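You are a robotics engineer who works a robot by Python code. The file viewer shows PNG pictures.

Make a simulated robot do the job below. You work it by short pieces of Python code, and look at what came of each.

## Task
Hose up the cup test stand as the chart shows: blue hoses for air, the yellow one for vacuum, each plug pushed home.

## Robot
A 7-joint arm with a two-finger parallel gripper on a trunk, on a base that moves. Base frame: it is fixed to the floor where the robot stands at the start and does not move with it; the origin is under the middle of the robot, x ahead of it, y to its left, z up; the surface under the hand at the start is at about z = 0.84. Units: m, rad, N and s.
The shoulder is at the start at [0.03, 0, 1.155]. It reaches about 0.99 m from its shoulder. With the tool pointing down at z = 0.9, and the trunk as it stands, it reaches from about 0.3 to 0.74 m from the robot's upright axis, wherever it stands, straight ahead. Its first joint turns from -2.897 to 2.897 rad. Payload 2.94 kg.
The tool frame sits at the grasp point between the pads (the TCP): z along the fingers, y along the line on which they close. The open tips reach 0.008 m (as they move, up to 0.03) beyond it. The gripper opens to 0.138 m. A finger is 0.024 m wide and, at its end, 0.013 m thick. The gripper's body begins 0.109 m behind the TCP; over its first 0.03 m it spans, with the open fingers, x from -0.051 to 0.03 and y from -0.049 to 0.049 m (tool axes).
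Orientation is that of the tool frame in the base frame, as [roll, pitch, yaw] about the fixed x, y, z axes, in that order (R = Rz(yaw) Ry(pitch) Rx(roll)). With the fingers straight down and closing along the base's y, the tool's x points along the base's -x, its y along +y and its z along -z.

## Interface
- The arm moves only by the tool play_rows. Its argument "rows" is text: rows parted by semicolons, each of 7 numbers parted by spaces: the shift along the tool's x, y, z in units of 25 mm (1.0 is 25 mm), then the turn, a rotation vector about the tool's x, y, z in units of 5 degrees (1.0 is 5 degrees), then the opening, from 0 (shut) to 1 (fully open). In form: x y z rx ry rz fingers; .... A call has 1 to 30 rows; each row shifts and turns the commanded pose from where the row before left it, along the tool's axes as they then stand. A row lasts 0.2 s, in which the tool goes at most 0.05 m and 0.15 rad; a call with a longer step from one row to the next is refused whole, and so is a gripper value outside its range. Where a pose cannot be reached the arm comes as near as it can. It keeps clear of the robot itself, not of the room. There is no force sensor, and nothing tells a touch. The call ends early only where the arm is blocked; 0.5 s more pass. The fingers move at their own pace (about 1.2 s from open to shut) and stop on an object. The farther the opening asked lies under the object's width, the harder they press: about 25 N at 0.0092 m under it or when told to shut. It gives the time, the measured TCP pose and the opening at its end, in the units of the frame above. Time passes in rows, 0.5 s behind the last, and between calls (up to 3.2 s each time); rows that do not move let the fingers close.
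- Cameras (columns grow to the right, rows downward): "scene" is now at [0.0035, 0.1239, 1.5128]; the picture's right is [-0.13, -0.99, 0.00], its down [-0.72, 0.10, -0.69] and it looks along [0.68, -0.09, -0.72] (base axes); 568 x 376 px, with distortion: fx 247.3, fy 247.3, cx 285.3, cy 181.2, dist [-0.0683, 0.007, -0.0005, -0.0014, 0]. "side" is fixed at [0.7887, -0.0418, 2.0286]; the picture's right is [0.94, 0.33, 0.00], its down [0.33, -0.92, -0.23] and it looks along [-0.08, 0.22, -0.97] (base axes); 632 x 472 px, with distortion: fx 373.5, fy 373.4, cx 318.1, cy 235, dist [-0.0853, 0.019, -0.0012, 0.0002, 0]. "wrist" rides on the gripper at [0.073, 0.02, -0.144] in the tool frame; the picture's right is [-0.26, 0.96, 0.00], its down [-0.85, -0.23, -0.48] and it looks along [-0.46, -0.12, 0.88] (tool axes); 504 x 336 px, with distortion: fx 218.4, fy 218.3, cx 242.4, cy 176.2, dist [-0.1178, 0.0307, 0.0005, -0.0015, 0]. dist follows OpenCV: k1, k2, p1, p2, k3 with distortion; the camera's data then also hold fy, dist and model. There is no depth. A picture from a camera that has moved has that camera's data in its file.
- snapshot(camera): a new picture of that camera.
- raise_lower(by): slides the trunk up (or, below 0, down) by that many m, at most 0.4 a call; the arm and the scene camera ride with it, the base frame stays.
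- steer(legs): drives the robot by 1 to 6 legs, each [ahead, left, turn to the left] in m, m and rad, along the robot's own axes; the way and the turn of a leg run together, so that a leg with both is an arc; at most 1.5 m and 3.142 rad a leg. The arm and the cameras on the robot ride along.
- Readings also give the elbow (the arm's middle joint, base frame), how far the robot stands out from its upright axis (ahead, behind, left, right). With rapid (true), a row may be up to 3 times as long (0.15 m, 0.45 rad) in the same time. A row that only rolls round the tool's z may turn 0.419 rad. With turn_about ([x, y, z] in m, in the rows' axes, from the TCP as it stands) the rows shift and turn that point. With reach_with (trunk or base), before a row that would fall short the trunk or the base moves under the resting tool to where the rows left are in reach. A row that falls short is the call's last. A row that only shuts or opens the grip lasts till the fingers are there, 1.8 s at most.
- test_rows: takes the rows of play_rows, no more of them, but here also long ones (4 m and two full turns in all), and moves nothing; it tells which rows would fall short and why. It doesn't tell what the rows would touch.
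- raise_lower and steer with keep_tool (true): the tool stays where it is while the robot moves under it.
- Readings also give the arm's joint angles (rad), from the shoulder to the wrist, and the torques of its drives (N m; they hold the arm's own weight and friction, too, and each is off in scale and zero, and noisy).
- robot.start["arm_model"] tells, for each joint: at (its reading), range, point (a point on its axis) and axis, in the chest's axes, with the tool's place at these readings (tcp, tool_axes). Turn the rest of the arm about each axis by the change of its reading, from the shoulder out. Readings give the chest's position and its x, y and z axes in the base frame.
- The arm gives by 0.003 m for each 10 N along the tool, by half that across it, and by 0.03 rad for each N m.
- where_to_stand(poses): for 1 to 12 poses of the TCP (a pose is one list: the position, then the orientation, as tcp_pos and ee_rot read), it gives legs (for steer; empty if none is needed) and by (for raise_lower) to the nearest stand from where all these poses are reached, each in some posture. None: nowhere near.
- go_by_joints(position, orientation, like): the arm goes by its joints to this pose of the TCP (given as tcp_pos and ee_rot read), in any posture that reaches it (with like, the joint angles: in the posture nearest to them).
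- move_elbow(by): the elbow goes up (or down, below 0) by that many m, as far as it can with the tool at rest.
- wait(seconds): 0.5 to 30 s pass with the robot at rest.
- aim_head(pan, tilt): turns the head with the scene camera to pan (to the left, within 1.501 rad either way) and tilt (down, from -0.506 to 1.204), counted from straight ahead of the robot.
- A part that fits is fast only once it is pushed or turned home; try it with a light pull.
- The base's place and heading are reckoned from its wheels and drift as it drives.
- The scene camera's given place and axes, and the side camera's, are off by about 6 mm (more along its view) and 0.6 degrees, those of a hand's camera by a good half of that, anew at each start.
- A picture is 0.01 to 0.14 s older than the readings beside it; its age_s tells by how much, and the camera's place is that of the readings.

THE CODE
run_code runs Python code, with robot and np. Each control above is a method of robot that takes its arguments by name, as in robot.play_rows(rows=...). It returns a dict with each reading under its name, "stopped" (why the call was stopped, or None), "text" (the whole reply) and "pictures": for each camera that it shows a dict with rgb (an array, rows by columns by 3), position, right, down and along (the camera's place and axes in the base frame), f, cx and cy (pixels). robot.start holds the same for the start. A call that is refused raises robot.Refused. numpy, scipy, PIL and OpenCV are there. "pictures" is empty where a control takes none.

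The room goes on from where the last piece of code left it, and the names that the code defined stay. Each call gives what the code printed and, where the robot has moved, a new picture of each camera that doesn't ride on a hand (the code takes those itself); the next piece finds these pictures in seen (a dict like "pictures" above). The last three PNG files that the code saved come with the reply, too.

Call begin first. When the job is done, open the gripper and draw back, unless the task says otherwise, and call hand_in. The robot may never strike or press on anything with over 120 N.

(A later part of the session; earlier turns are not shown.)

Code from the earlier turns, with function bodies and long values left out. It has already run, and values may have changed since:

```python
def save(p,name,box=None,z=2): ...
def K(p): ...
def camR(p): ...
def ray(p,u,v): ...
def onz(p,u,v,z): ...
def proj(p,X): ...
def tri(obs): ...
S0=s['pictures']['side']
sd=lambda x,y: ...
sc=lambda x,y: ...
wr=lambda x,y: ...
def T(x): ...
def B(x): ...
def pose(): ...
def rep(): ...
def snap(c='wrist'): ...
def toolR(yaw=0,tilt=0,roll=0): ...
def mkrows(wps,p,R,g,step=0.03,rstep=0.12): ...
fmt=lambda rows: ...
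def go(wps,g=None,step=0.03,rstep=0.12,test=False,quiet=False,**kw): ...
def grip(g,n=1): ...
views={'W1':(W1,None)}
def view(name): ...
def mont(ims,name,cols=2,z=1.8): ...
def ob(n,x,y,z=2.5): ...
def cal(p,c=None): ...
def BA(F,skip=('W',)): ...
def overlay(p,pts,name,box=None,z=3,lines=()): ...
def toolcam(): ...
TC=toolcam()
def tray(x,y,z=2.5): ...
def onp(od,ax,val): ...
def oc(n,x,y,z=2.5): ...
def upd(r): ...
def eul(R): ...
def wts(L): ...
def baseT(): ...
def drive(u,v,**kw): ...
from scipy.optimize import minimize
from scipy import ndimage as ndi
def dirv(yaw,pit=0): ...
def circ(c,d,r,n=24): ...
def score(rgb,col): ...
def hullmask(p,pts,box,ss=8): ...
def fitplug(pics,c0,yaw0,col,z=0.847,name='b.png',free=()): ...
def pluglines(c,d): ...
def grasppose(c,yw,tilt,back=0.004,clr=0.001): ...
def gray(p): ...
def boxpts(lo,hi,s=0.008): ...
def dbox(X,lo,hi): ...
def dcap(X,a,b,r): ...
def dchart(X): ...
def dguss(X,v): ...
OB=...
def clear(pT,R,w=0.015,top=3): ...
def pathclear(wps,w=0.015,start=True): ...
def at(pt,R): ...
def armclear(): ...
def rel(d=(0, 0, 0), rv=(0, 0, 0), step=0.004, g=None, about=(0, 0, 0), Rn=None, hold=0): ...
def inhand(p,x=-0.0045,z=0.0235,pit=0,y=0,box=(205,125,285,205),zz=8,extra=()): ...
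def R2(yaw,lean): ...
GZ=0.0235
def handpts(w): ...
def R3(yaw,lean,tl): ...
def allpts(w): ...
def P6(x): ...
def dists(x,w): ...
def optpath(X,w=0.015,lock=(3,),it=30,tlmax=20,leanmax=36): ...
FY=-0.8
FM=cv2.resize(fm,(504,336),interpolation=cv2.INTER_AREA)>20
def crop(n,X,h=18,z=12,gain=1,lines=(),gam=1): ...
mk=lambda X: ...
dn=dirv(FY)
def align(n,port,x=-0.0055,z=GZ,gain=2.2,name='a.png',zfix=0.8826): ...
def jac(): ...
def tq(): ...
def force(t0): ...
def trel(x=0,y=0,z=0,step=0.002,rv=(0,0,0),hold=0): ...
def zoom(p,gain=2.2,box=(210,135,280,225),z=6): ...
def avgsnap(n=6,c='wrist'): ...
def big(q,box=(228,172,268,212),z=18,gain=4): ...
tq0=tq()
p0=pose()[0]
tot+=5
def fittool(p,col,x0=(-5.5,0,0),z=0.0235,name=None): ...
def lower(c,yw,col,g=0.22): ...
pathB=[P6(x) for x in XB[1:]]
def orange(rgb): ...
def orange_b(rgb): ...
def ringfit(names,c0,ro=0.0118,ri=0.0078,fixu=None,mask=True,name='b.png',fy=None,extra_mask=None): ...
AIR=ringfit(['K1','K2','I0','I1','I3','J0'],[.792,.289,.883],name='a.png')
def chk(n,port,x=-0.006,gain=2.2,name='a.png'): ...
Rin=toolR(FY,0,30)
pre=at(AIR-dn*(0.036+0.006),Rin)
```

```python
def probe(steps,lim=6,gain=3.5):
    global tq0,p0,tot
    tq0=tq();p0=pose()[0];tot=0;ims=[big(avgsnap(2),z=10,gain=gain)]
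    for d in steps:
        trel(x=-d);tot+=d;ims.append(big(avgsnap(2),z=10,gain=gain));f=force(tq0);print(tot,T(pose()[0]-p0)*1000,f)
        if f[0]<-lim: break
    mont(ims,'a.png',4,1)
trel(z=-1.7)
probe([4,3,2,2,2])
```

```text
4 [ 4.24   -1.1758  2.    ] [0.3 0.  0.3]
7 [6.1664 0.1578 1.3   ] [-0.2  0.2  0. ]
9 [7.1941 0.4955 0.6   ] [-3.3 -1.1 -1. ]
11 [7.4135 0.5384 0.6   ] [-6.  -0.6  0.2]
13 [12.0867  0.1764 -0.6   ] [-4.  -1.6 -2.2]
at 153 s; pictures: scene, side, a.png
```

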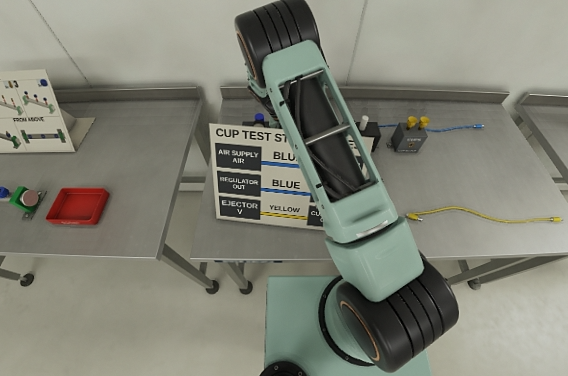

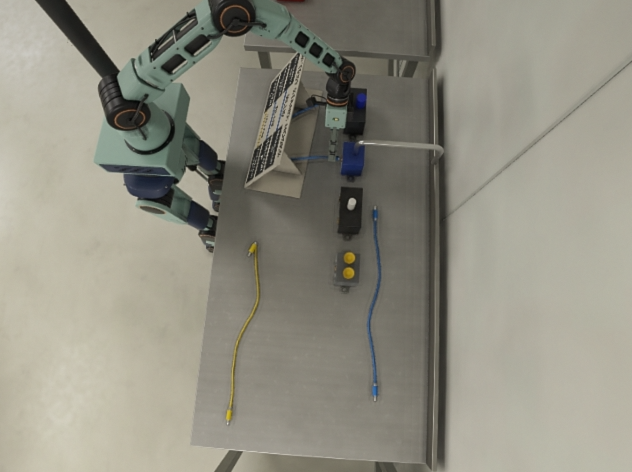

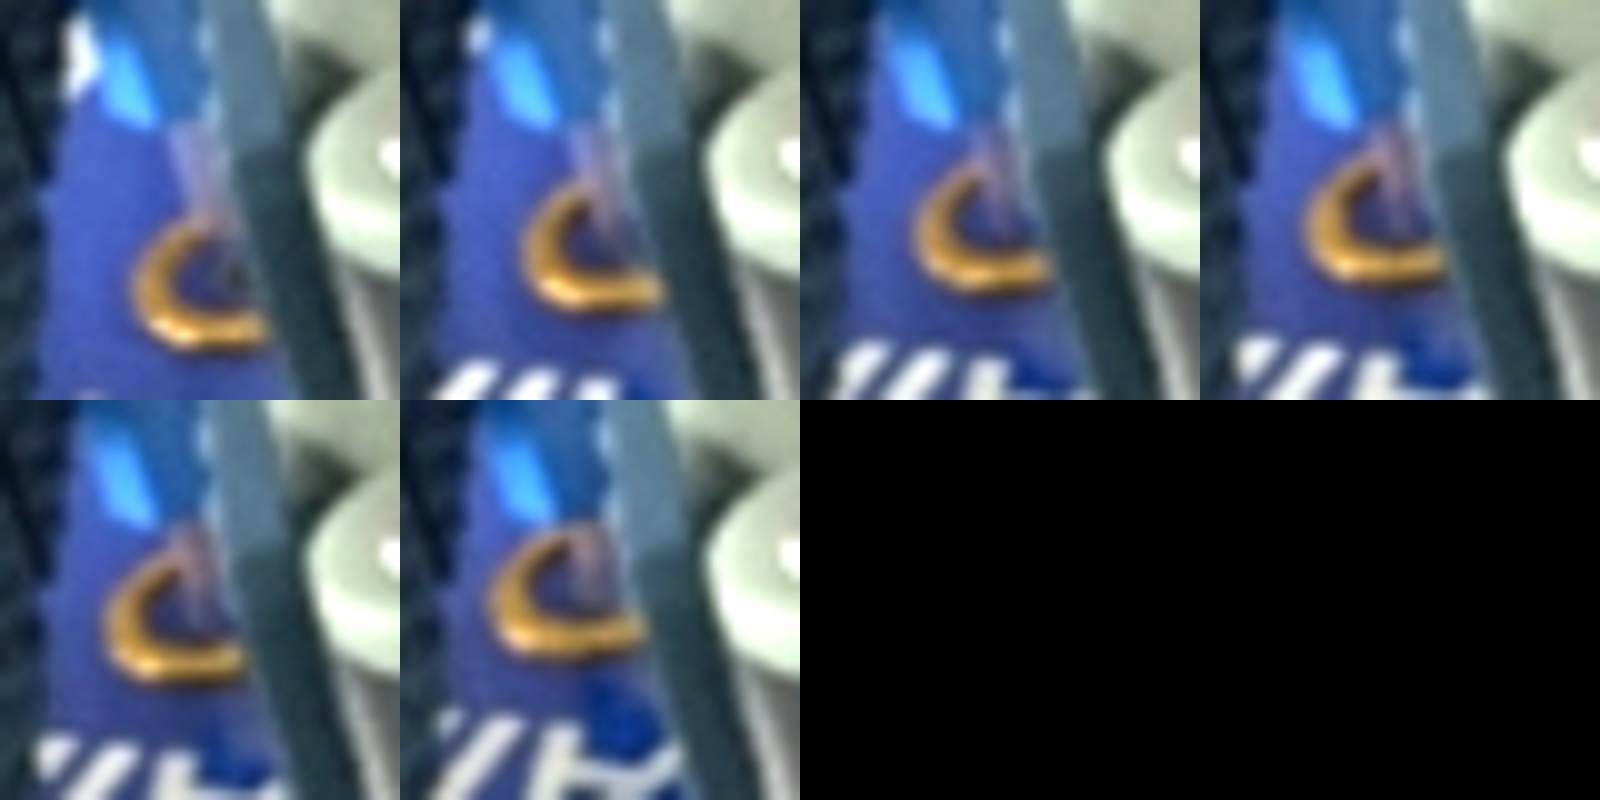

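```python
def pushhome(maxtot,lim=25):
    global tot
    ims=[]
    while tot<maxtot:
        trel(x=-2.5,step=0.0025);tot+=2.5;f=force(tq0);print(tot,T(pose()[0]-p0)*1000,f);ims.append(zoom(snap(),z=4))
        if f[0]<-lim: break
    mont(ims[-10:],'a.png',5,1)
trel(z=0.7,y=0.3)
pushhome(38)
```

```text
15.5 [14.3938  0.263  -0.5   ] [-4.   0.   0.9]
18.0 [14.7152 -0.4488  0.4   ] [-4.8 -0.9 -1.8]
20.5 [15.8287 -0.55   -0.2   ] [-8.1 -0.6  0.2]
23.0 [17.3276 -0.7582 -0.7   ] [-11.3  -0.6   0.7]
25.5 [18.9172 -0.265   0.    ] [-16.    0.2   4.4]
28.0 [22.6    -0.4562 -0.9   ] [-13.2   0.5   3.6]
30.5 [22.6964 -0.4829 -0.7   ] [-19.    0.4   3.1]
33.0 [23.0122 -0.4667 -0.7   ] [-24.    1.1   3.7]
35.5 [22.0858  0.3091 -0.5   ] [-27.1   1.9   5. ]
at 157 s; pictures: scene, side, a.png
```

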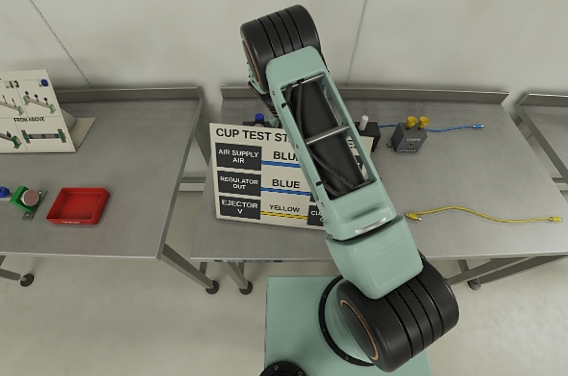

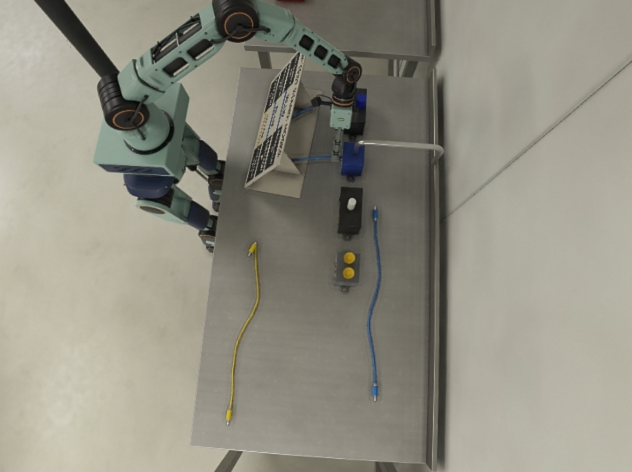

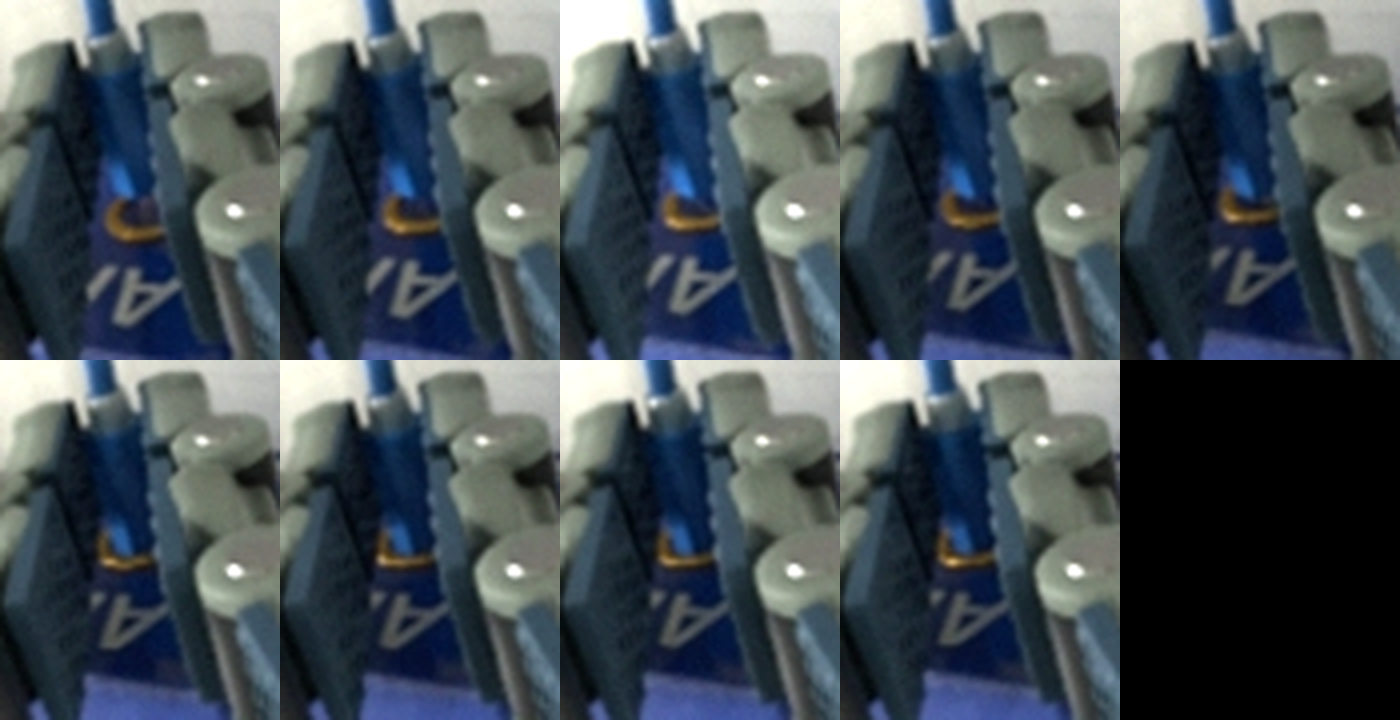

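```python
def pulltest(home):
    global tot
    trel(x=tot-home,step=0.003);tot=home;print('rest',T(pose()[0]-p0)*1000,force(tq0))
    trel(x=4.5);print('pull',T(pose()[0]-p0)*1000,force(tq0));a=avgsnap(2)
    trel(x=-4.5);print('rest',T(pose()[0]-p0)*1000,force(tq0))
    tp,R=pose();h=T(tp+R@[0,0,GZ]);print('grip point',h);return h,a
homeAIR,a=pulltest(22.5)
grip(0.22);p=avgsnap(3);mont([zoom(a,z=8),zoom(p,z=8)],'a.png',2,1)
out=[at(homeAIR+[-0.003,0.011,0.019],R3(0,30,0)),P6(np.array([762,310,930,0,28,8.])),P6(np.array([755,325,985,0,20,15.])),P6(np.array([758,330,1050,0,5,15.])),P6(np.array([765,330,1150,0,0,8.]))]
pathclear(out,0.03);go(out,test=True)
```

```text
rest [22.1563 -1.6822 -1.7   ] [-1.1 -1.8 -3.5]
pull [21.8834 -1.9178 -1.8   ] [ 8.7 -4.  -9.2]
rest [22.0332 -1.7518 -1.7   ] [ 0.9 -3.  -5.9]
grip point [0.7702 0.291  0.8846]
width 0.0302
[0.767 0.314 0.924] [(0.0066, 'fing', 'air'), (0.0158, 'cam', 'chart'), (0.0287, 'fing', 'table'), (0.0291, 'body', 'pipe')]
[0.765 0.321 0.951] [(0.0091, 'cam', 'chart'), (0.0118, 'fing', 'air'), (0.0344, 'fing', 'pipe'), (0.0347, 'fing', 'reg')]
[0.761 0.333 1.006] [(0.0075, 'cam', 'chart'), (0.0201, 'fing', 'air'), (0.0342, 'fing', 'pipe'), (0.0424, 'fing', 'reg')]
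[0.764 0.332 1.073] [(0.0433, 'fing', 'pipe'), (0.0478, 'cam', 'chart'), (0.0543, 'fing', 'air'), (0.0744, 'body', 'chart')]
[0.768 0.33  1.173] [(0.0605, 'fing', 'pipe'), (0.0705, 'fing', 'chart'), (0.1088, 'body', 'chart'), (0.1165, 'fing', 'gauge')]
every row is in reach
at 161 s; pictures: scene, side, a.png
```

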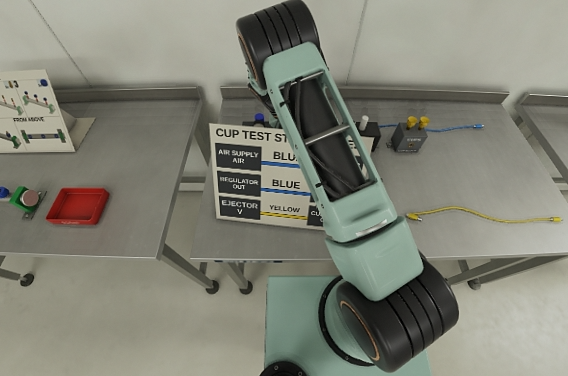

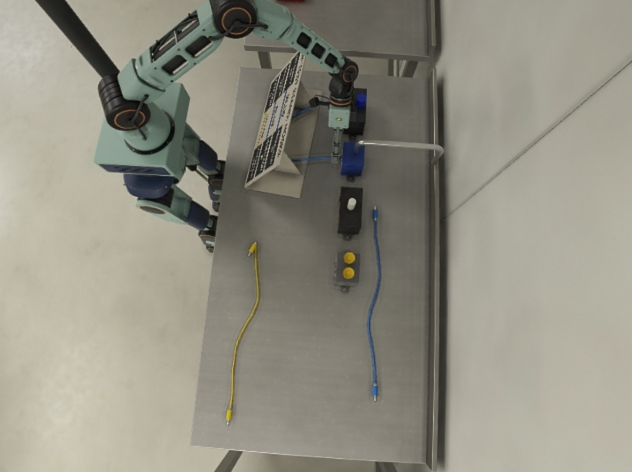

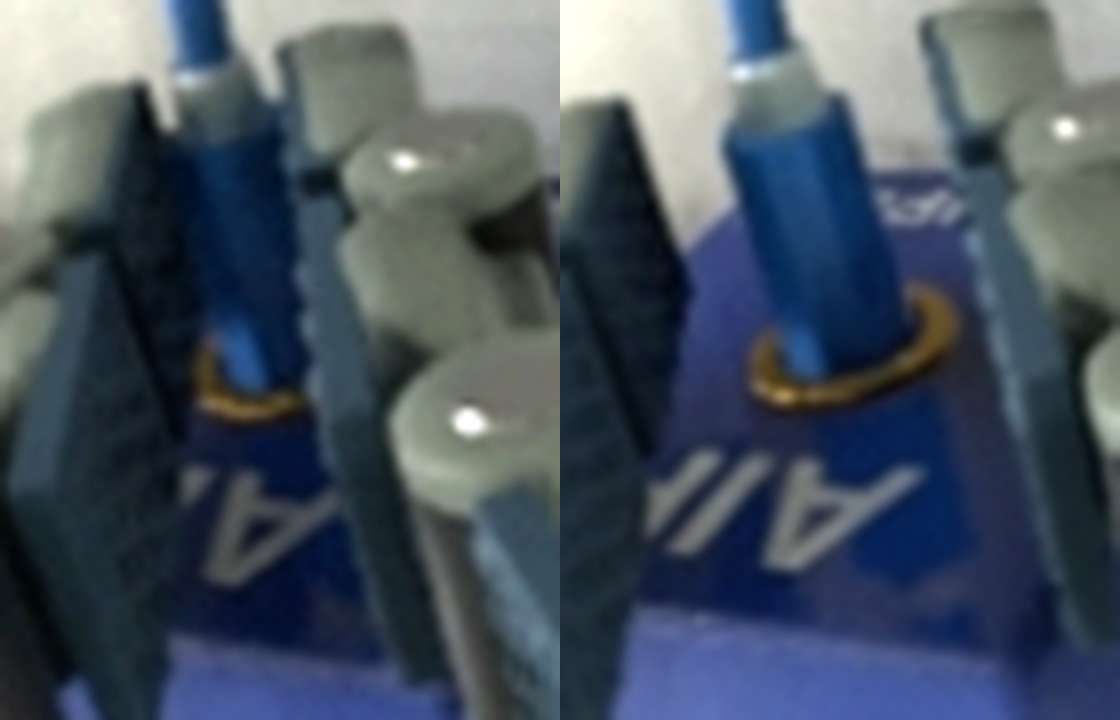

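```python
go(out[:1],step=0.008,quiet=True)
go(out[1:3],step=0.012,rstep=0.06,quiet=True);print('arm',armclear());view('L1')
go(out[3:],step=0.025,rstep=0.08);view('L2')
go(([0.76,0.0,1.17],toolR(0,0)))
save(views['L1'][0],'a.png',None,2);save(views['L2'][0],'b.png',None,2)
Sn=snap('side');a=S0['rgb'][0:215,220:380];b=Sn['rgb'][0:215,220:380]
mix=np.stack([a.mean(2),b.mean(2),b.mean(2)],-1).astype(np.uint8);mont([b,mix],'c.png',2,4)
```

```text
arm 0.149
t 166.1 tcpT [0.7693 0.3294 1.1748] x [-0.9901  0.0049  0.1405] z [-0.1405  0.0033 -0.9901] w 0.0302 
 q [-0.113, 0.613, 0.035, 1.218, 0.003, 1.45, 0.141] elbT [0.4663 0.279  1.5013] base [0.1248, 0.3011, 0.262] [0.2007 0.2568] out [0.651, 0.283, 0.283, 0.283] trunk [-0.446, 0.008]
 err [ 0.001  -0.0006  0.0015] [ 0.1473  0.0783 -0.3034]
t 168.8 tcpT [ 0.7594 -0.0006  1.1698] x [-1.     -0.0031 -0.002 ] z [ 0.002  -0.0016 -1.    ] w 0.0302 
 q [0.405, 0.634, -0.056, 1.19, 0.033, 1.318, -0.469] elbT [0.4485 0.155  1.4953] base [0.1248, 0.3011, 0.262] [0.2007 0.2568] out [0.613, 0.283, 0.283, 0.298] trunk [-0.446, 0.008]
 err [-0.0006 -0.0006 -0.0002] [-0.0911 -0.1147  0.1756]
at 169 s; pictures: scene, side, a.png, b.png, c.png
```

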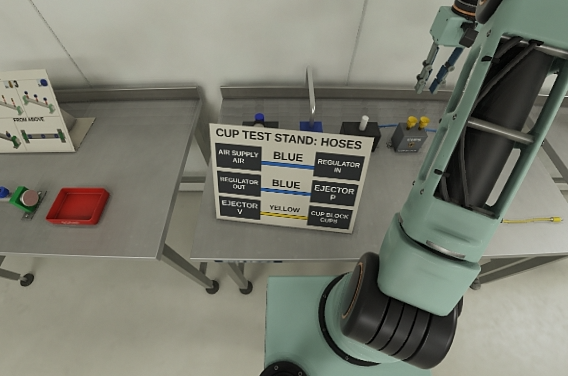

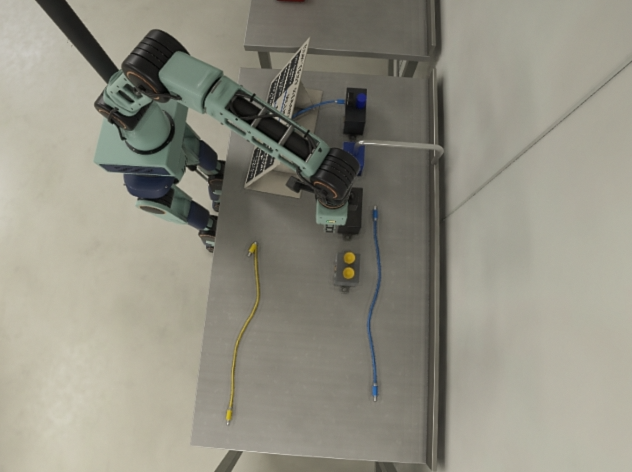

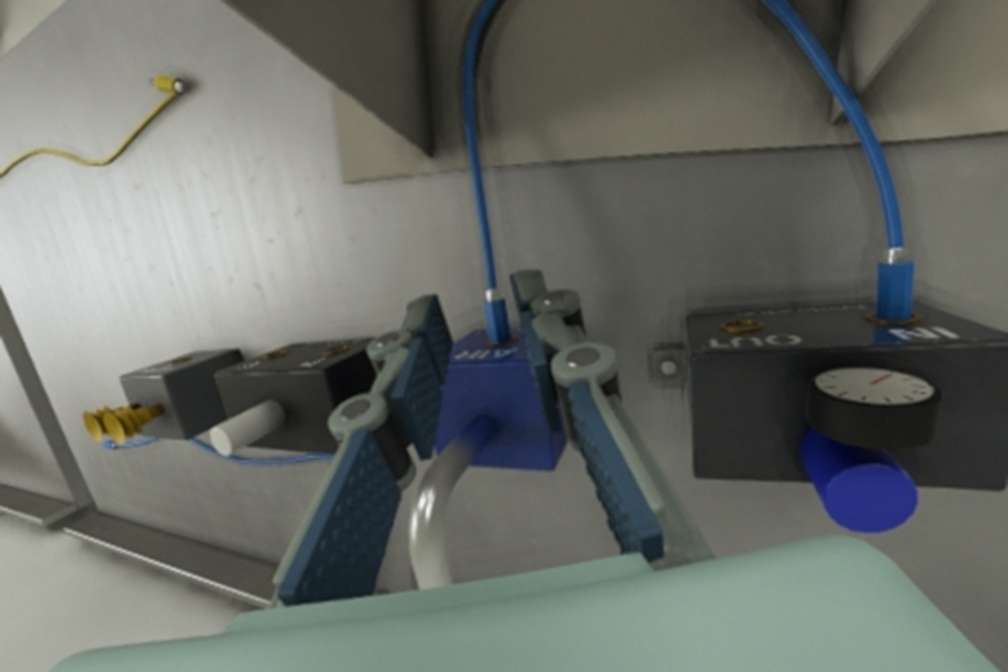

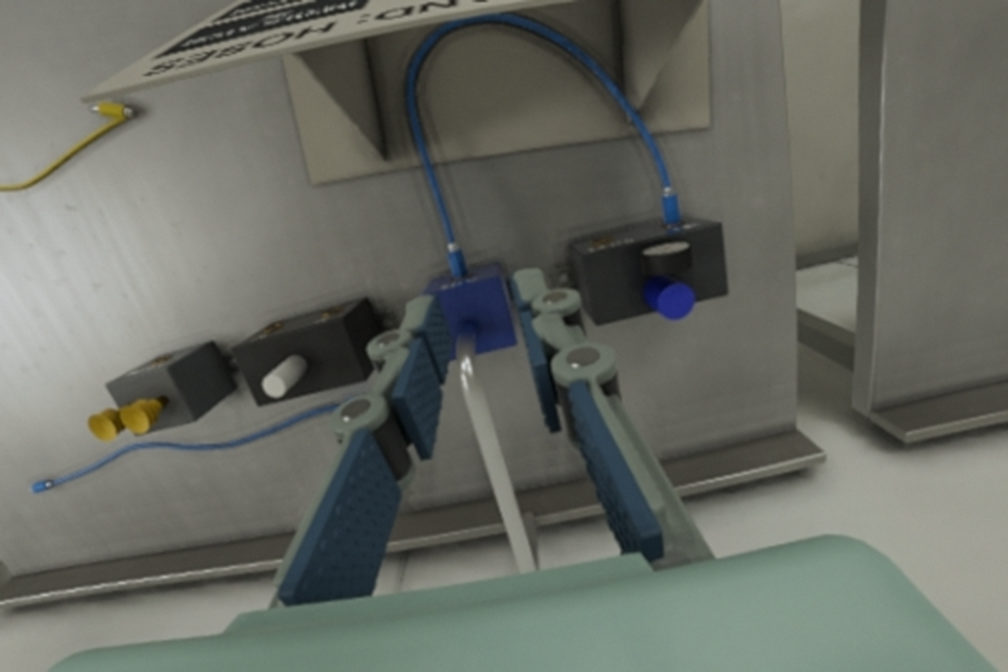

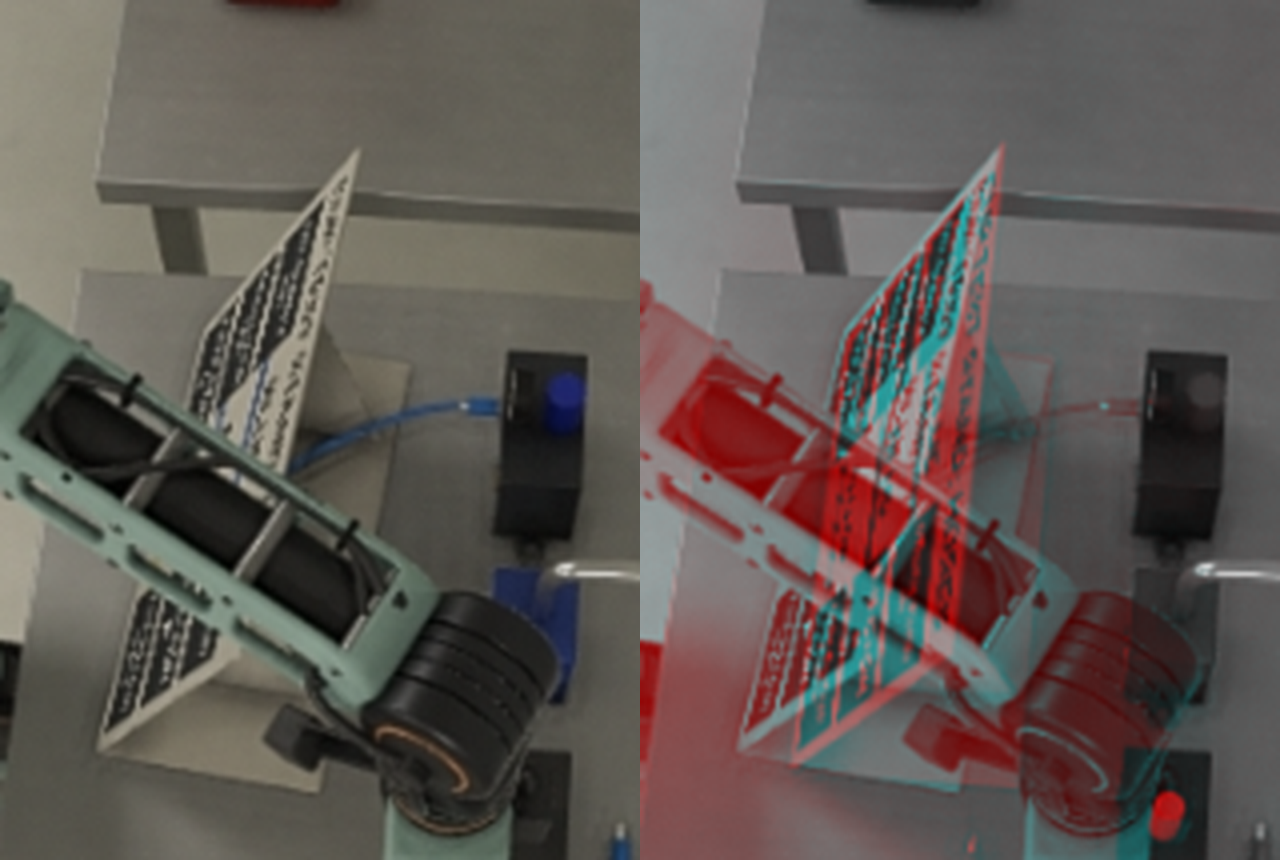

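```python
for n,xy in dict(k2R=(731,470),k2L=(445,515),k1R=(695,385),k1L=(489,428)).items(): print(n,onp(tray(*xy),0,0.013))
print('loop apex',T(onz(*oc('L2',490,18,2),0.848)),'chart corners',T(onz(*oc('L2',313,185,2),0.842)),T(onz(*oc('L2',710,127,2),0.842)),'guss',T(onz(*oc('L2',387,160,2),0.843)),T(onz(*oc('L2',630,121,2),0.843)))
path=[([0.84,0.09,1.10],R3(90,0,-5)),([0.905,0.10,0.99],R3(90,0,-3))]
pathclear(path+[([0.9126,0.107,0.871],R3(90,0,0))],0.027);go(path+[([0.9126,0.107,0.871],R3(90,0,0))],test=True)
go(path+[([0.9126,0.107,0.871],R3(90,0,3))],test=True)
```

```text
k2R [ 0.013   0.0288 -0.0533]
k2L [ 0.013  -0.0301 -0.0464]
k1R [ 0.013   0.0282 -0.0128]
k1L [ 0.013  -0.0275 -0.0081]
loop apex [0.5643 0.3846 0.848 ] chart corners [0.6609 0.1631 0.842 ] [0.7121 0.5776 0.842 ] guss [0.6603 0.2483 0.843 ] [0.6879 0.4969 0.843 ]
[0.84 0.09 1.1 ] [(0.0926, 'fing', 'sil'), (0.1286, 'fing', 'chart'), (0.1384, 'fing', 'cups'), (0.1418, 'fing', 'ej')]
[0.905 0.1   0.99 ] [(0.0306, 'fing', 'sil'), (0.0373, 'fing', 'ej'), (0.1173, 'body', 'sil'), (0.1197, 'fing', 'table')]
[0.913 0.107 0.871] [(0.002, 'fing', 'table'), (0.0053, 'fing', 'ej'), (0.0242, 'fing', 'sil'), (0.0253, 'body', 'sil')]
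every row is in reach
would fall short: row 6 (row 6: the arm is stretched; short by 0.008 m and 0.0 rad; the last pose is in reach with the trunk moved by -0.05 m; with reach_with the robot looks for a place from which the rows are in reach)
at 169 s; pictures: scene, side
```

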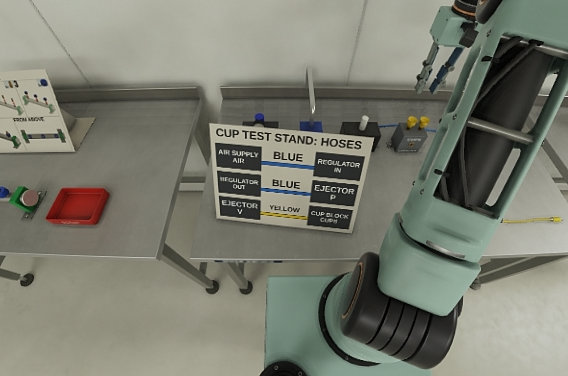

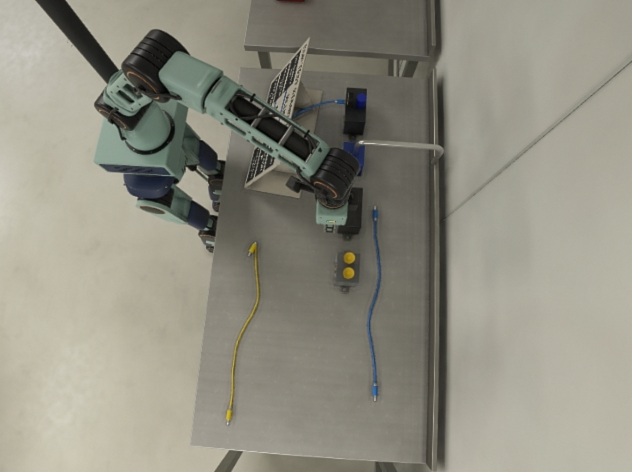

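```python
go(path,g=0.22);print('arm',armclear())
p=view('M1');save(p,'a.png',None,2)
c,yw=fitplug([p],[0.9126,0.114],90,'b',z=0.846)
```

```text
t 173.1 tcpT [0.9043 0.1015 0.9891] x [ 0.0013 -1.      0.001 ] z [ 0.0516 -0.0009 -0.9987] w 0.0302 
 q [0.318, 1.127, 0.251, 0.815, -0.236, 1.168, -1.705] elbT [0.5518 0.1553 1.3512] base [0.1248, 0.3011, 0.262] [0.2007 0.2568] out [0.748, 0.283, 0.283, 0.283] trunk [-0.446, 0.008]
 err [-0.0007  0.0015 -0.0009] [-0.0573  0.0439  0.0728]
arm 0.156
plug [0.9136 0.116  0.846 ] yaw 91.2 pitch 0.0 cost 67.6
at 173 s; pictures: scene, side, a.png, b.png
```

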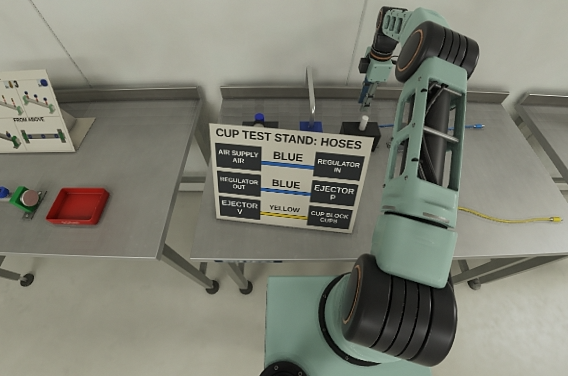

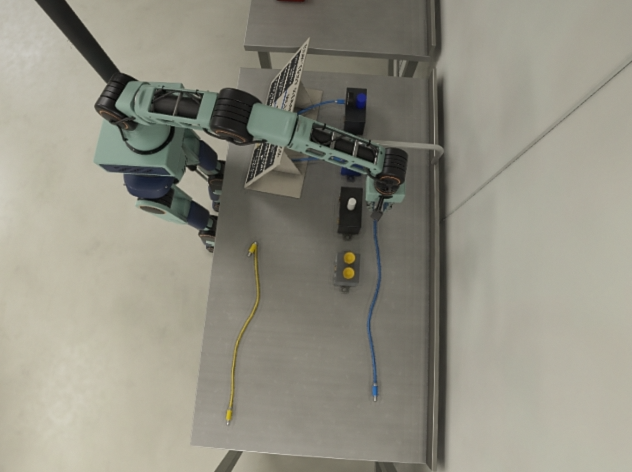

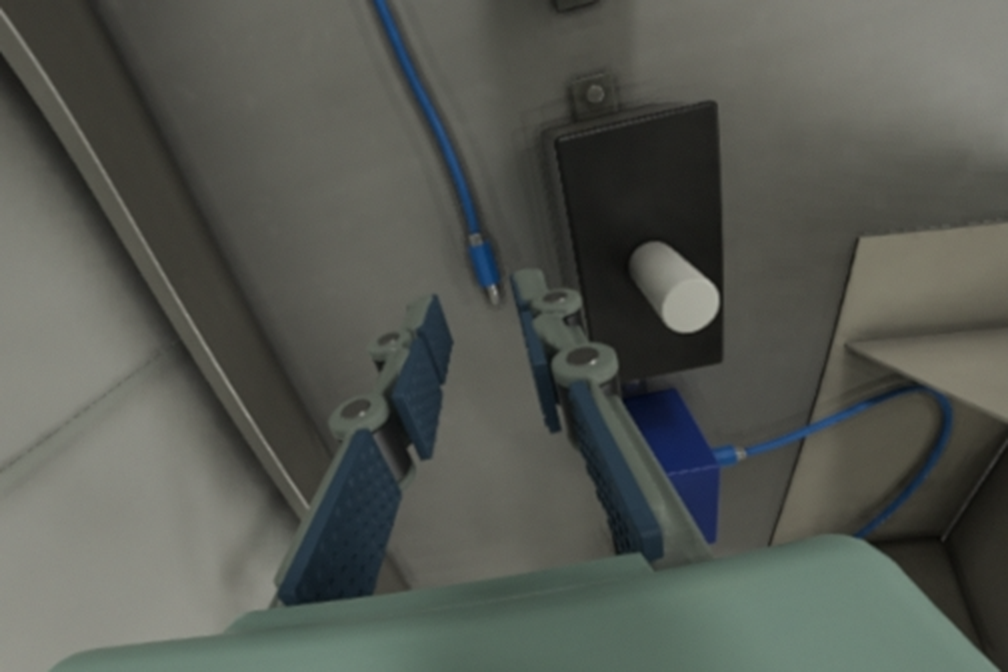

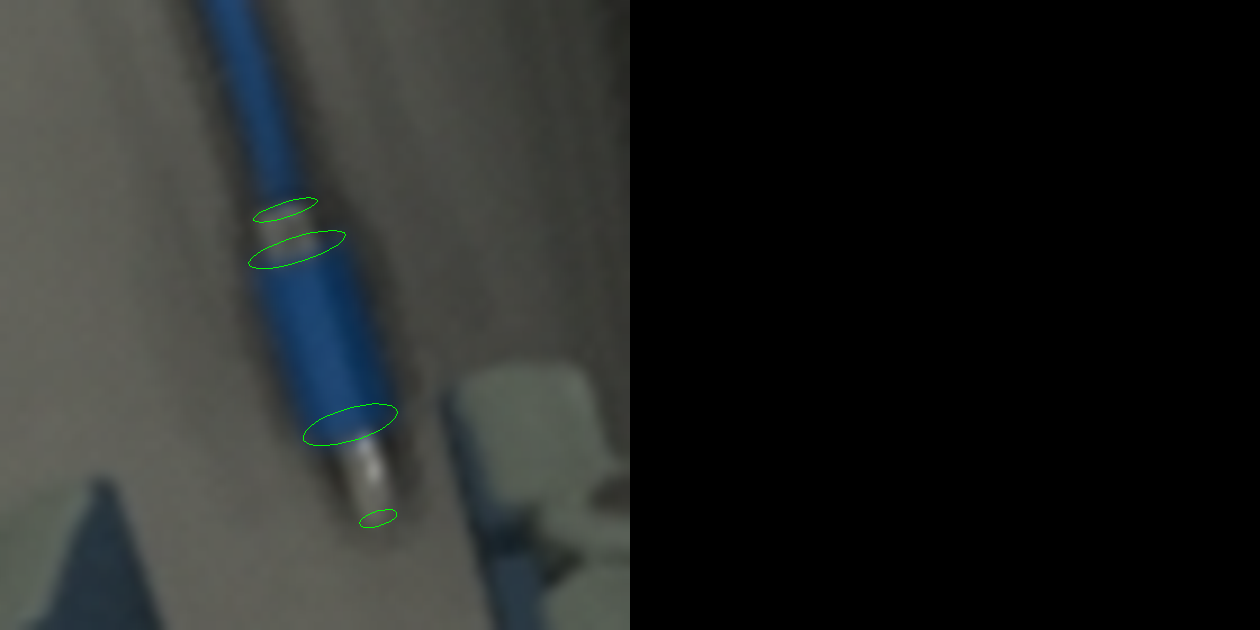

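```python
print('ej rear',T(onz(*oc('M1',556,138,2),0.927)),T(onz(*oc('M1',575,280,2),0.927)))
def lower(c,yw,col,g=0.22,tl=0):
    gp,Rg=grasppose(c,yw,0,back=0.0055,clr=0.0011)
    gp,Rg=at([gp[0],gp[1],gp[2]-GZ],R3(yw,0,tl))
    go((gp+[0,0,0.015],Rg),g=g,quiet=True)
    rel(gp-T(pose()[0]),step=0.006)
    x=fittool(snap(),col);trel(x=x[0]+5.8,y=x[1],rv=(0,0,-x[2]))
    rep();p=snap();x=fittool(p,col);return p
go(([0.913,0.109,0.94],R3(yw,0,-1.5)),step=0.015);print('arm',armclear())
p1=lower(c,yw,'b',tl=-1.5);print('arm',armclear())
mont([inhand(p1,x=-0.0055)],'a.png',1,1)
```

```text
ej rear [0.8593 0.0459 0.927 ] [0.8626 0.1105 0.927 ]
t 174.4 tcpT [0.9128 0.1089 0.9402] x [ 0.0203 -0.9998 -0.001 ] z [ 0.0226  0.0015 -0.9997] w 0.0302 
 q [0.284, 1.267, 0.246, 0.675, -0.244, 1.196, -1.721] elbT [0.5731 0.1614 1.3024] base [0.1248, 0.3011, 0.262] [0.2007 0.2568] out [0.76, 0.283, 0.283, 0.283] trunk [-0.446, 0.008]
 err [-0.0002 -0.0001  0.0002] [ 0.0855  0.207  -0.082 ]
arm 0.112
in tool: x -4.9 y 1.6 yaw 0.6
t 177.2 tcpT [0.912  0.1094 0.8713] x [ 0.0293 -0.9996  0.    ] z [ 0.0246  0.0007 -0.9997] w 0.0302 
 q [0.278, 1.395, 0.239, 0.618, -0.253, 1.122, -1.735] elbT [0.5776 0.1642 1.2558] base [0.1248, 0.3011, 0.262] [0.2007 0.2568] out [0.76, 0.283, 0.283, 0.283] trunk [-0.446, 0.008]
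in tool: x -6.5 y -0.2 yaw -0.6
arm 0.06
at 177 s; pictures: scene, side, a.png
```

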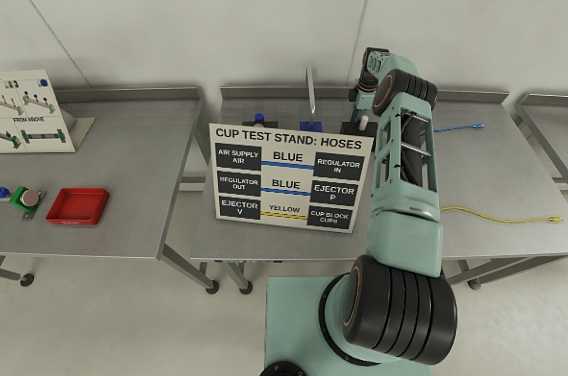

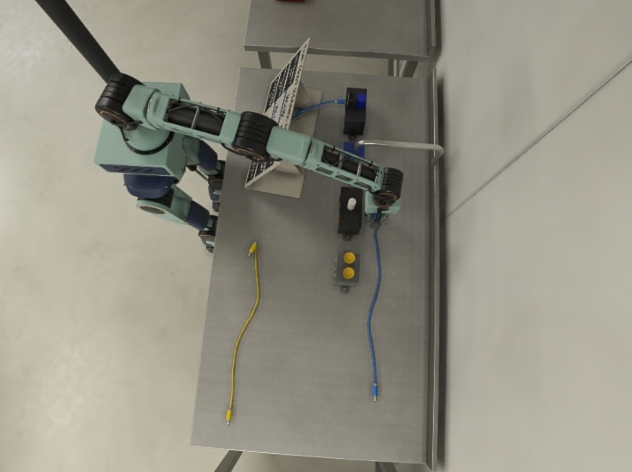

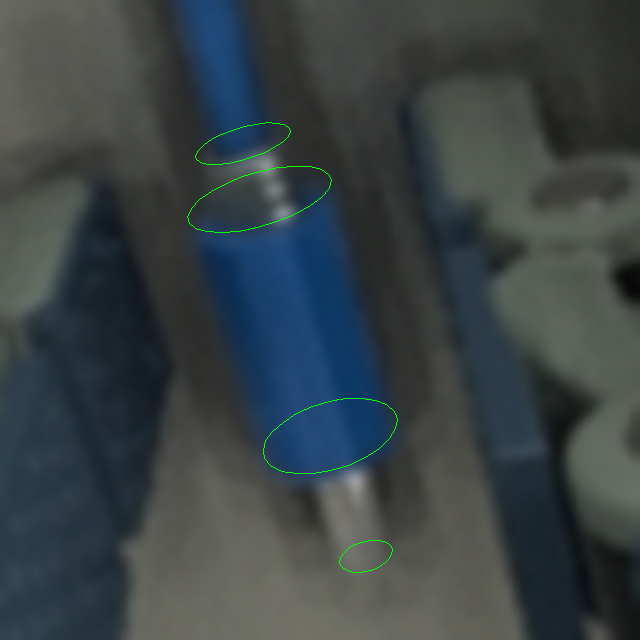

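```python
trel(x=-1.0,z=0.5);grip(0);upd(robot.wait(seconds=0.5));print(pose()[0][2]);p2=snap()
path=[([0.912,0.108,0.95],R3(91,0,-2)),([0.90,0.09,1.04],R3(91,0,-6)),([0.86,0.03,1.16],R3(91,0,-12)),([0.78,-0.03,1.22],R3(95,0,-10))]
pathclear(path);go(path,test=True)
go(path[:1],step=0.015,quiet=True);p3=snap();mont([inhand(p2,x=-0.0055),inhand(p3,x=-0.0055)],'a.png',2,1)
go(path[1:],step=0.025)
save(snap('side'),'c.png',(200,140,460,440),3)
```

```text
width 0.0142
0.8694
[0.912 0.108 0.95 ] [(-0.0016, 'plug', 'table'), (-0.0001, 'fing', 'table'), (0.0116, 'fing', 'ej'), (0.0223, 'body', 'sil')]
[0.9  0.09 1.04] [(0.0294, 'fing', 'ej'), (0.0355, 'fing', 'sil'), (0.0428, 'plug', 'ej'), (0.0608, 'plug', 'sil')]
[0.86 0.03 1.16] [(0.0583, 'fing', 'sil'), (0.0711, 'plug', 'sil'), (0.0845, 'fing', 'ej'), (0.091, 'plug', 'ej')]
[ 0.78 -0.03  1.22] [(0.1591, 'fing', 'cups'), (0.1643, 'fing', 'sil'), (0.1651, 'plug', 'sil'), (0.1756, 'plug', 'cups')]
every row is in reach
t 183.9 tcpT [ 0.7789 -0.03    1.22  ] x [ 0.0862 -0.9962  0.012 ] z [ 0.178   0.0035 -0.984 ] w 0.0142 
 q [0.71, 0.602, 0.346, 1.143, -0.117, 1.265, -2.075] elbT [0.4096 0.1134 1.5032] base [0.1248, 0.3011, 0.262] [0.2007 0.2568] out [0.612, 0.283, 0.283, 0.38] trunk [-0.446, 0.008]
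 err [-0.0011 -0.      0.    ] [ 0.2022 -0.2534  0.0222]
at 185 s; pictures: scene, side, a.png, c.png
```

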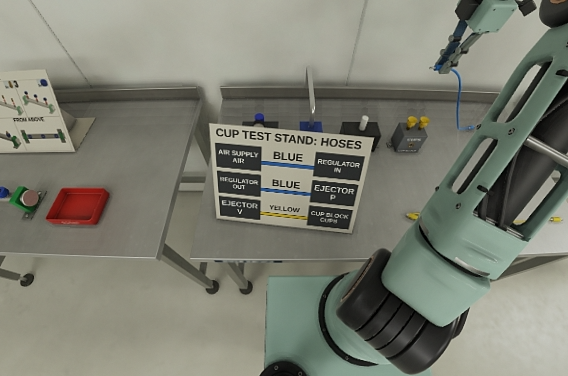

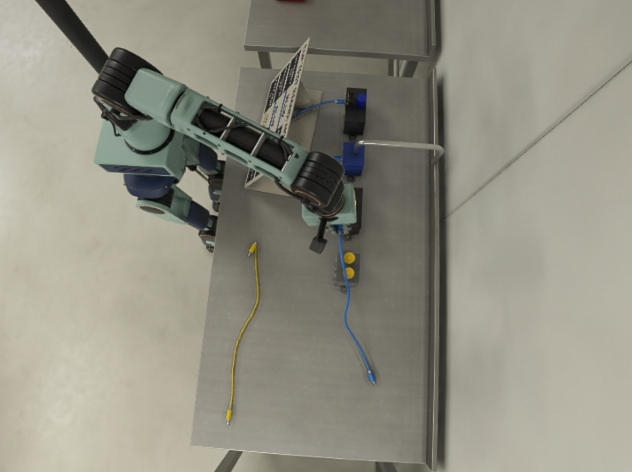

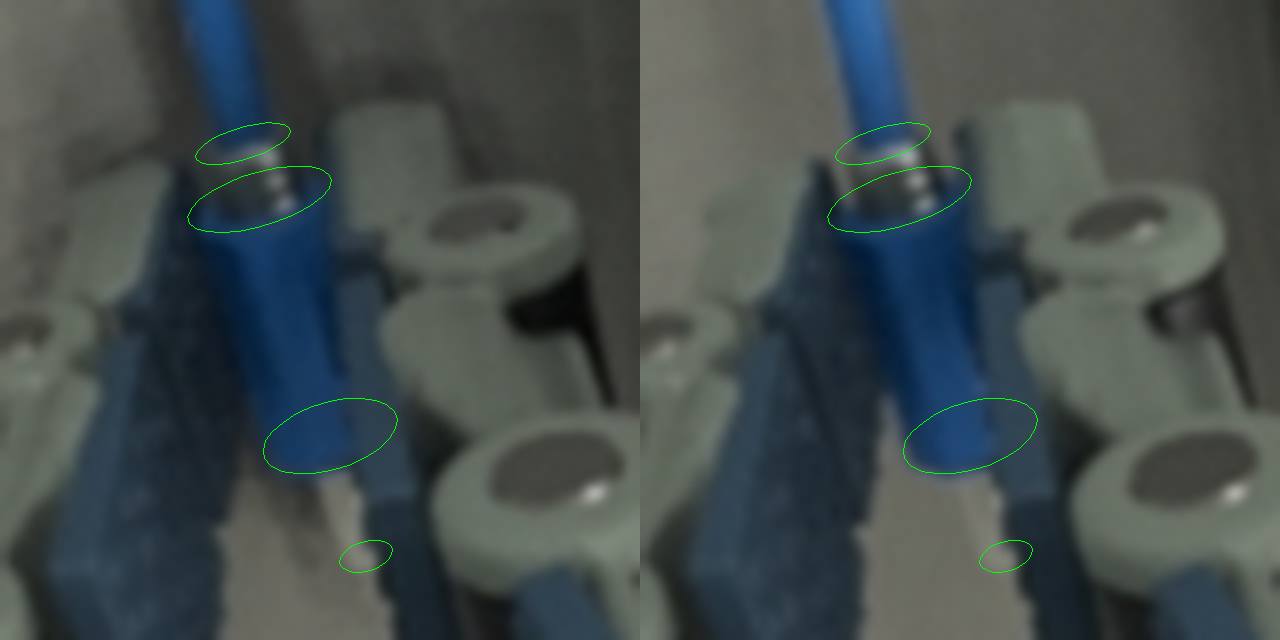

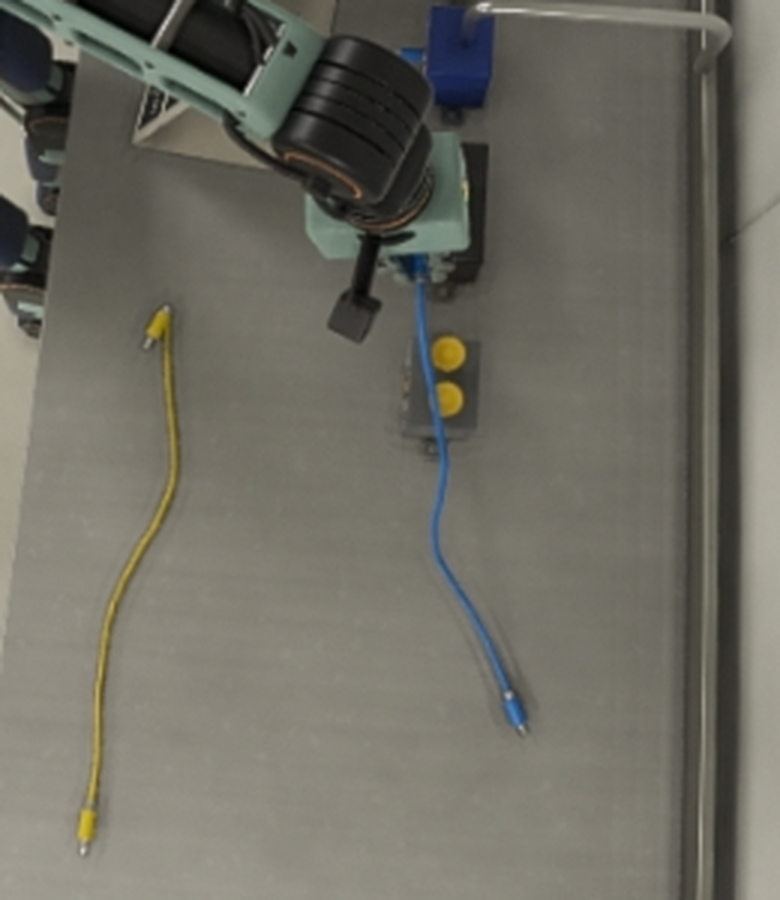

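```python
path=[([0.65,-0.06,1.22],R3(105,0,-3)),([0.54,-0.06,1.22],R3(115,0,0)),([0.57,0.03,1.19],R3(110,0,0)),([0.66,0.07,1.13],R3(100,0,3))]
pathclear(path);go(path,test=True)
go(path,step=0.025)
save(snap('side'),'c.png',(200,140,460,440),3)
```

```text
[ 0.65 -0.06  1.22] [(0.1957, 'plug', 'chart'), (0.2143, 'fing', 'cups'), (0.2144, 'fing', 'chart'), (0.2144, 'plug', 'cups')]
[ 0.54 -0.06  1.22] [(0.2078, 'plug', 'chart'), (0.2221, 'fing', 'chart'), (0.2525, 'fing', 'cups'), (0.2644, 'plug', 'cups')]
[0.57 0.03 1.19] [(0.1532, 'fing', 'chart'), (0.1586, 'plug', 'chart'), (0.2159, 'body', 'chart'), (0.2256, 'plug', 'gR')]
[0.66 0.07 1.13] [(0.0587, 'plug', 'chart'), (0.0769, 'fing', 'chart'), (0.1324, 'box', 'chart'), (0.1381, 'body', 'chart')]
every row is in reach
t 189.1 tcpT [0.6601 0.0712 1.1286] x [ 0.1744 -0.9846 -0.008 ] z [-0.0541 -0.0015 -0.9985] w 0.0142 
 q [0.728, 0.403, 0.436, 1.726, -0.206, 1.108, -1.972] elbT [0.3663 0.1517 1.5439] base [0.1248, 0.3011, 0.262] [0.2007 0.2568] out [0.524, 0.283, 0.283, 0.283] trunk [-0.446, 0.008]
 err [ 0.0001  0.0012 -0.0014] [-0.0816  0.1035  0.0567]
at 189 s; pictures: scene, side, c.png
```

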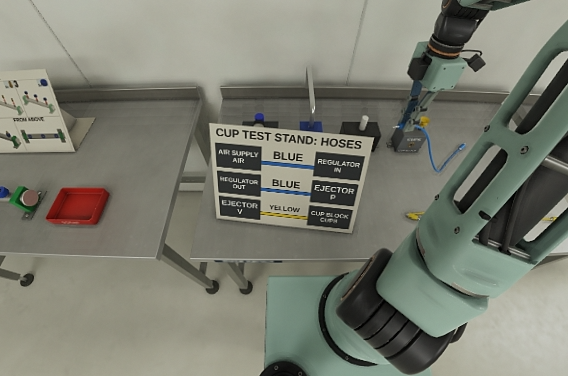

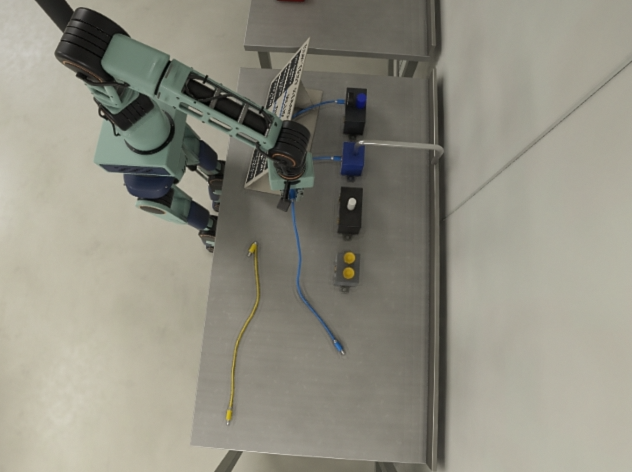

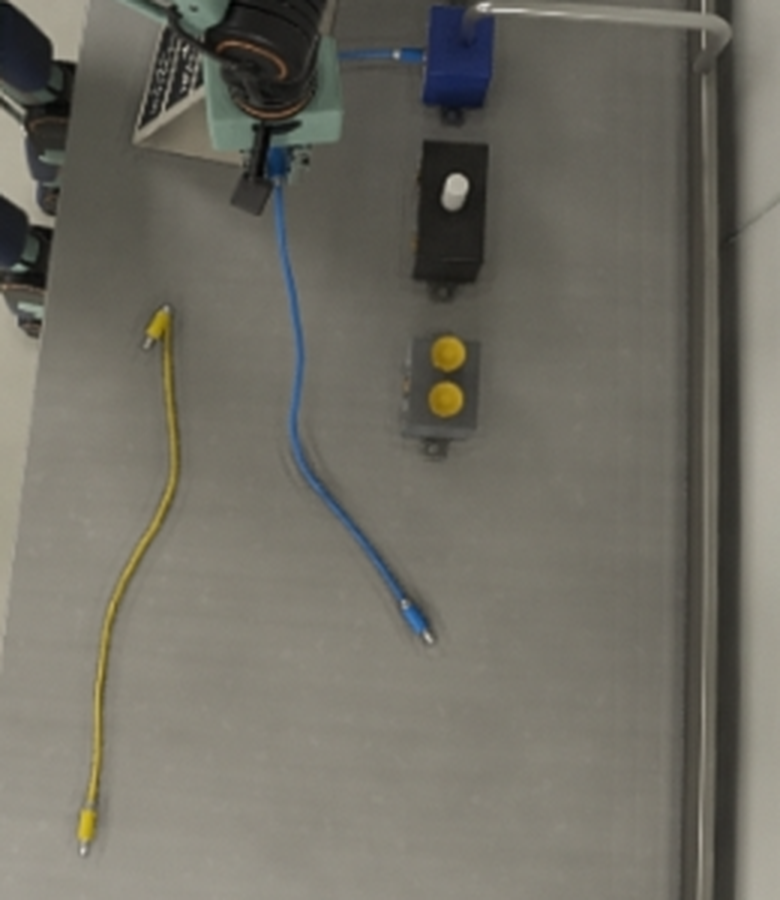

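```python
CH0=np.array([[0.7095,0.166],[0.7165,0.586]]);CH={'c':np.array([[0.661,0.162],[0.712,0.578]])}
def tochart(X):
    a=CH['c'];d0=CH0[1]-CH0[0];d1=a[1]-a[0];an=np.arctan2(d0[1],d0[0])-np.arctan2(d1[1],d1[0])
    Y=X.copy();Y[:,:2]=(X[:,:2]-a.mean(0))@np.array([[np.cos(an),np.sin(an)],[-np.sin(an),np.cos(an)]])+CH0.mean(0);return Y
_dchart,_dguss=dchart,dguss
def dchart(X): return _dchart(tochart(X))
OB['chart']=dchart;OB['gR']=lambda X:_dguss(tochart(X),.251);OB['gL']=lambda X:_dguss(tochart(X),.503)
OB['hAIR']=lambda X:dcap(X,[.79,.291,.884],[.66,.285,.875],.008);OB['hIN']=lambda X:dcap(X,[.79,.507,.884],[.70,.50,.884],.008)
path=[P6(np.array(x,float)) for x in [[715,130,1040,92,0,6],[725,240,960,90,0,7],[728,330,940,85,0,9],[730,365,935,55,4,14],[735,380,935,25,6,15]]]
pathclear(path);go(path,test=True)
go(path[:3],step=0.02);print('arm',armclear())
go(path[3:],step=0.02,rstep=0.08);print('arm',armclear())
p=view('N0');save(p,'a.png',None,2)
save(snap('side'),'c.png',(200,40,460,340),3)
```

```text
[0.717 0.13  1.063] [(0.0507, 'fing', 'chart'), (0.0557, 'plug', 'chart'), (0.0833, 'body', 'chart'), (0.0985, 'box', 'chart')]
[0.728 0.24  0.983] [(0.0502, 'body', 'chart'), (0.0553, 'fing', 'air'), (0.0559, 'fing', 'chart'), (0.0615, 'fing', 'pipe')]
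[0.732 0.33  0.963] [(0.0465, 'fing', 'air'), (0.0466, 'fing', 'pipe'), (0.0474, 'fing', 'hAIR'), (0.0497, 'body', 'pipe')]
[0.736 0.367 0.958] [(0.0446, 'plug', 'reg'), (0.0448, 'fing', 'air'), (0.0477, 'cam', 'chart'), (0.0486, 'fing', 'pipe')]
[0.741 0.382 0.958] [(0.03, 'plug', 'reg'), (0.0363, 'cam', 'chart'), (0.0479, 'fing', 'air'), (0.0514, 'fing', 'reg')]
every row is in reach
t 193.3 tcpT [0.7335 0.3276 0.9643] x [-0.0906 -0.9958  0.013 ] z [-0.1565  0.0013 -0.9877] w 0.0142 
 q [0.101, 0.82, 0.353, 1.567, -0.279, 0.963, -1.143] elbT [0.5148 0.235  1.4442] base [0.1248, 0.3011, 0.262] [0.2007 0.2568] out [0.626, 0.283, 0.283, 0.283] trunk [-0.446, 0.008]
 err [ 0.0018 -0.0024  0.0011] [ 0.0367  0.0026 -0.2598]
arm 0.13
t 196.6 tcpT [0.741  0.3846 0.9565] x [-0.8633 -0.4192  0.2812] z [-0.2593 -0.1097 -0.9596] w 0.0142 
 q [-0.227, 0.935, 0.079, 1.319, -0.108, 1.175, -0.119] elbT [0.531  0.3253 1.413 ] base [0.1248, 0.3011, 0.262] [0.2007 0.2568] out [0.663, 0.283, 0.283, 0.283] trunk [-0.446, 0.008]
 err [-0.      0.0021 -0.0011] [-0.3007  0.1137  0.0243]
arm 0.131
at 197 s; pictures: scene, side, a.png, c.png
```

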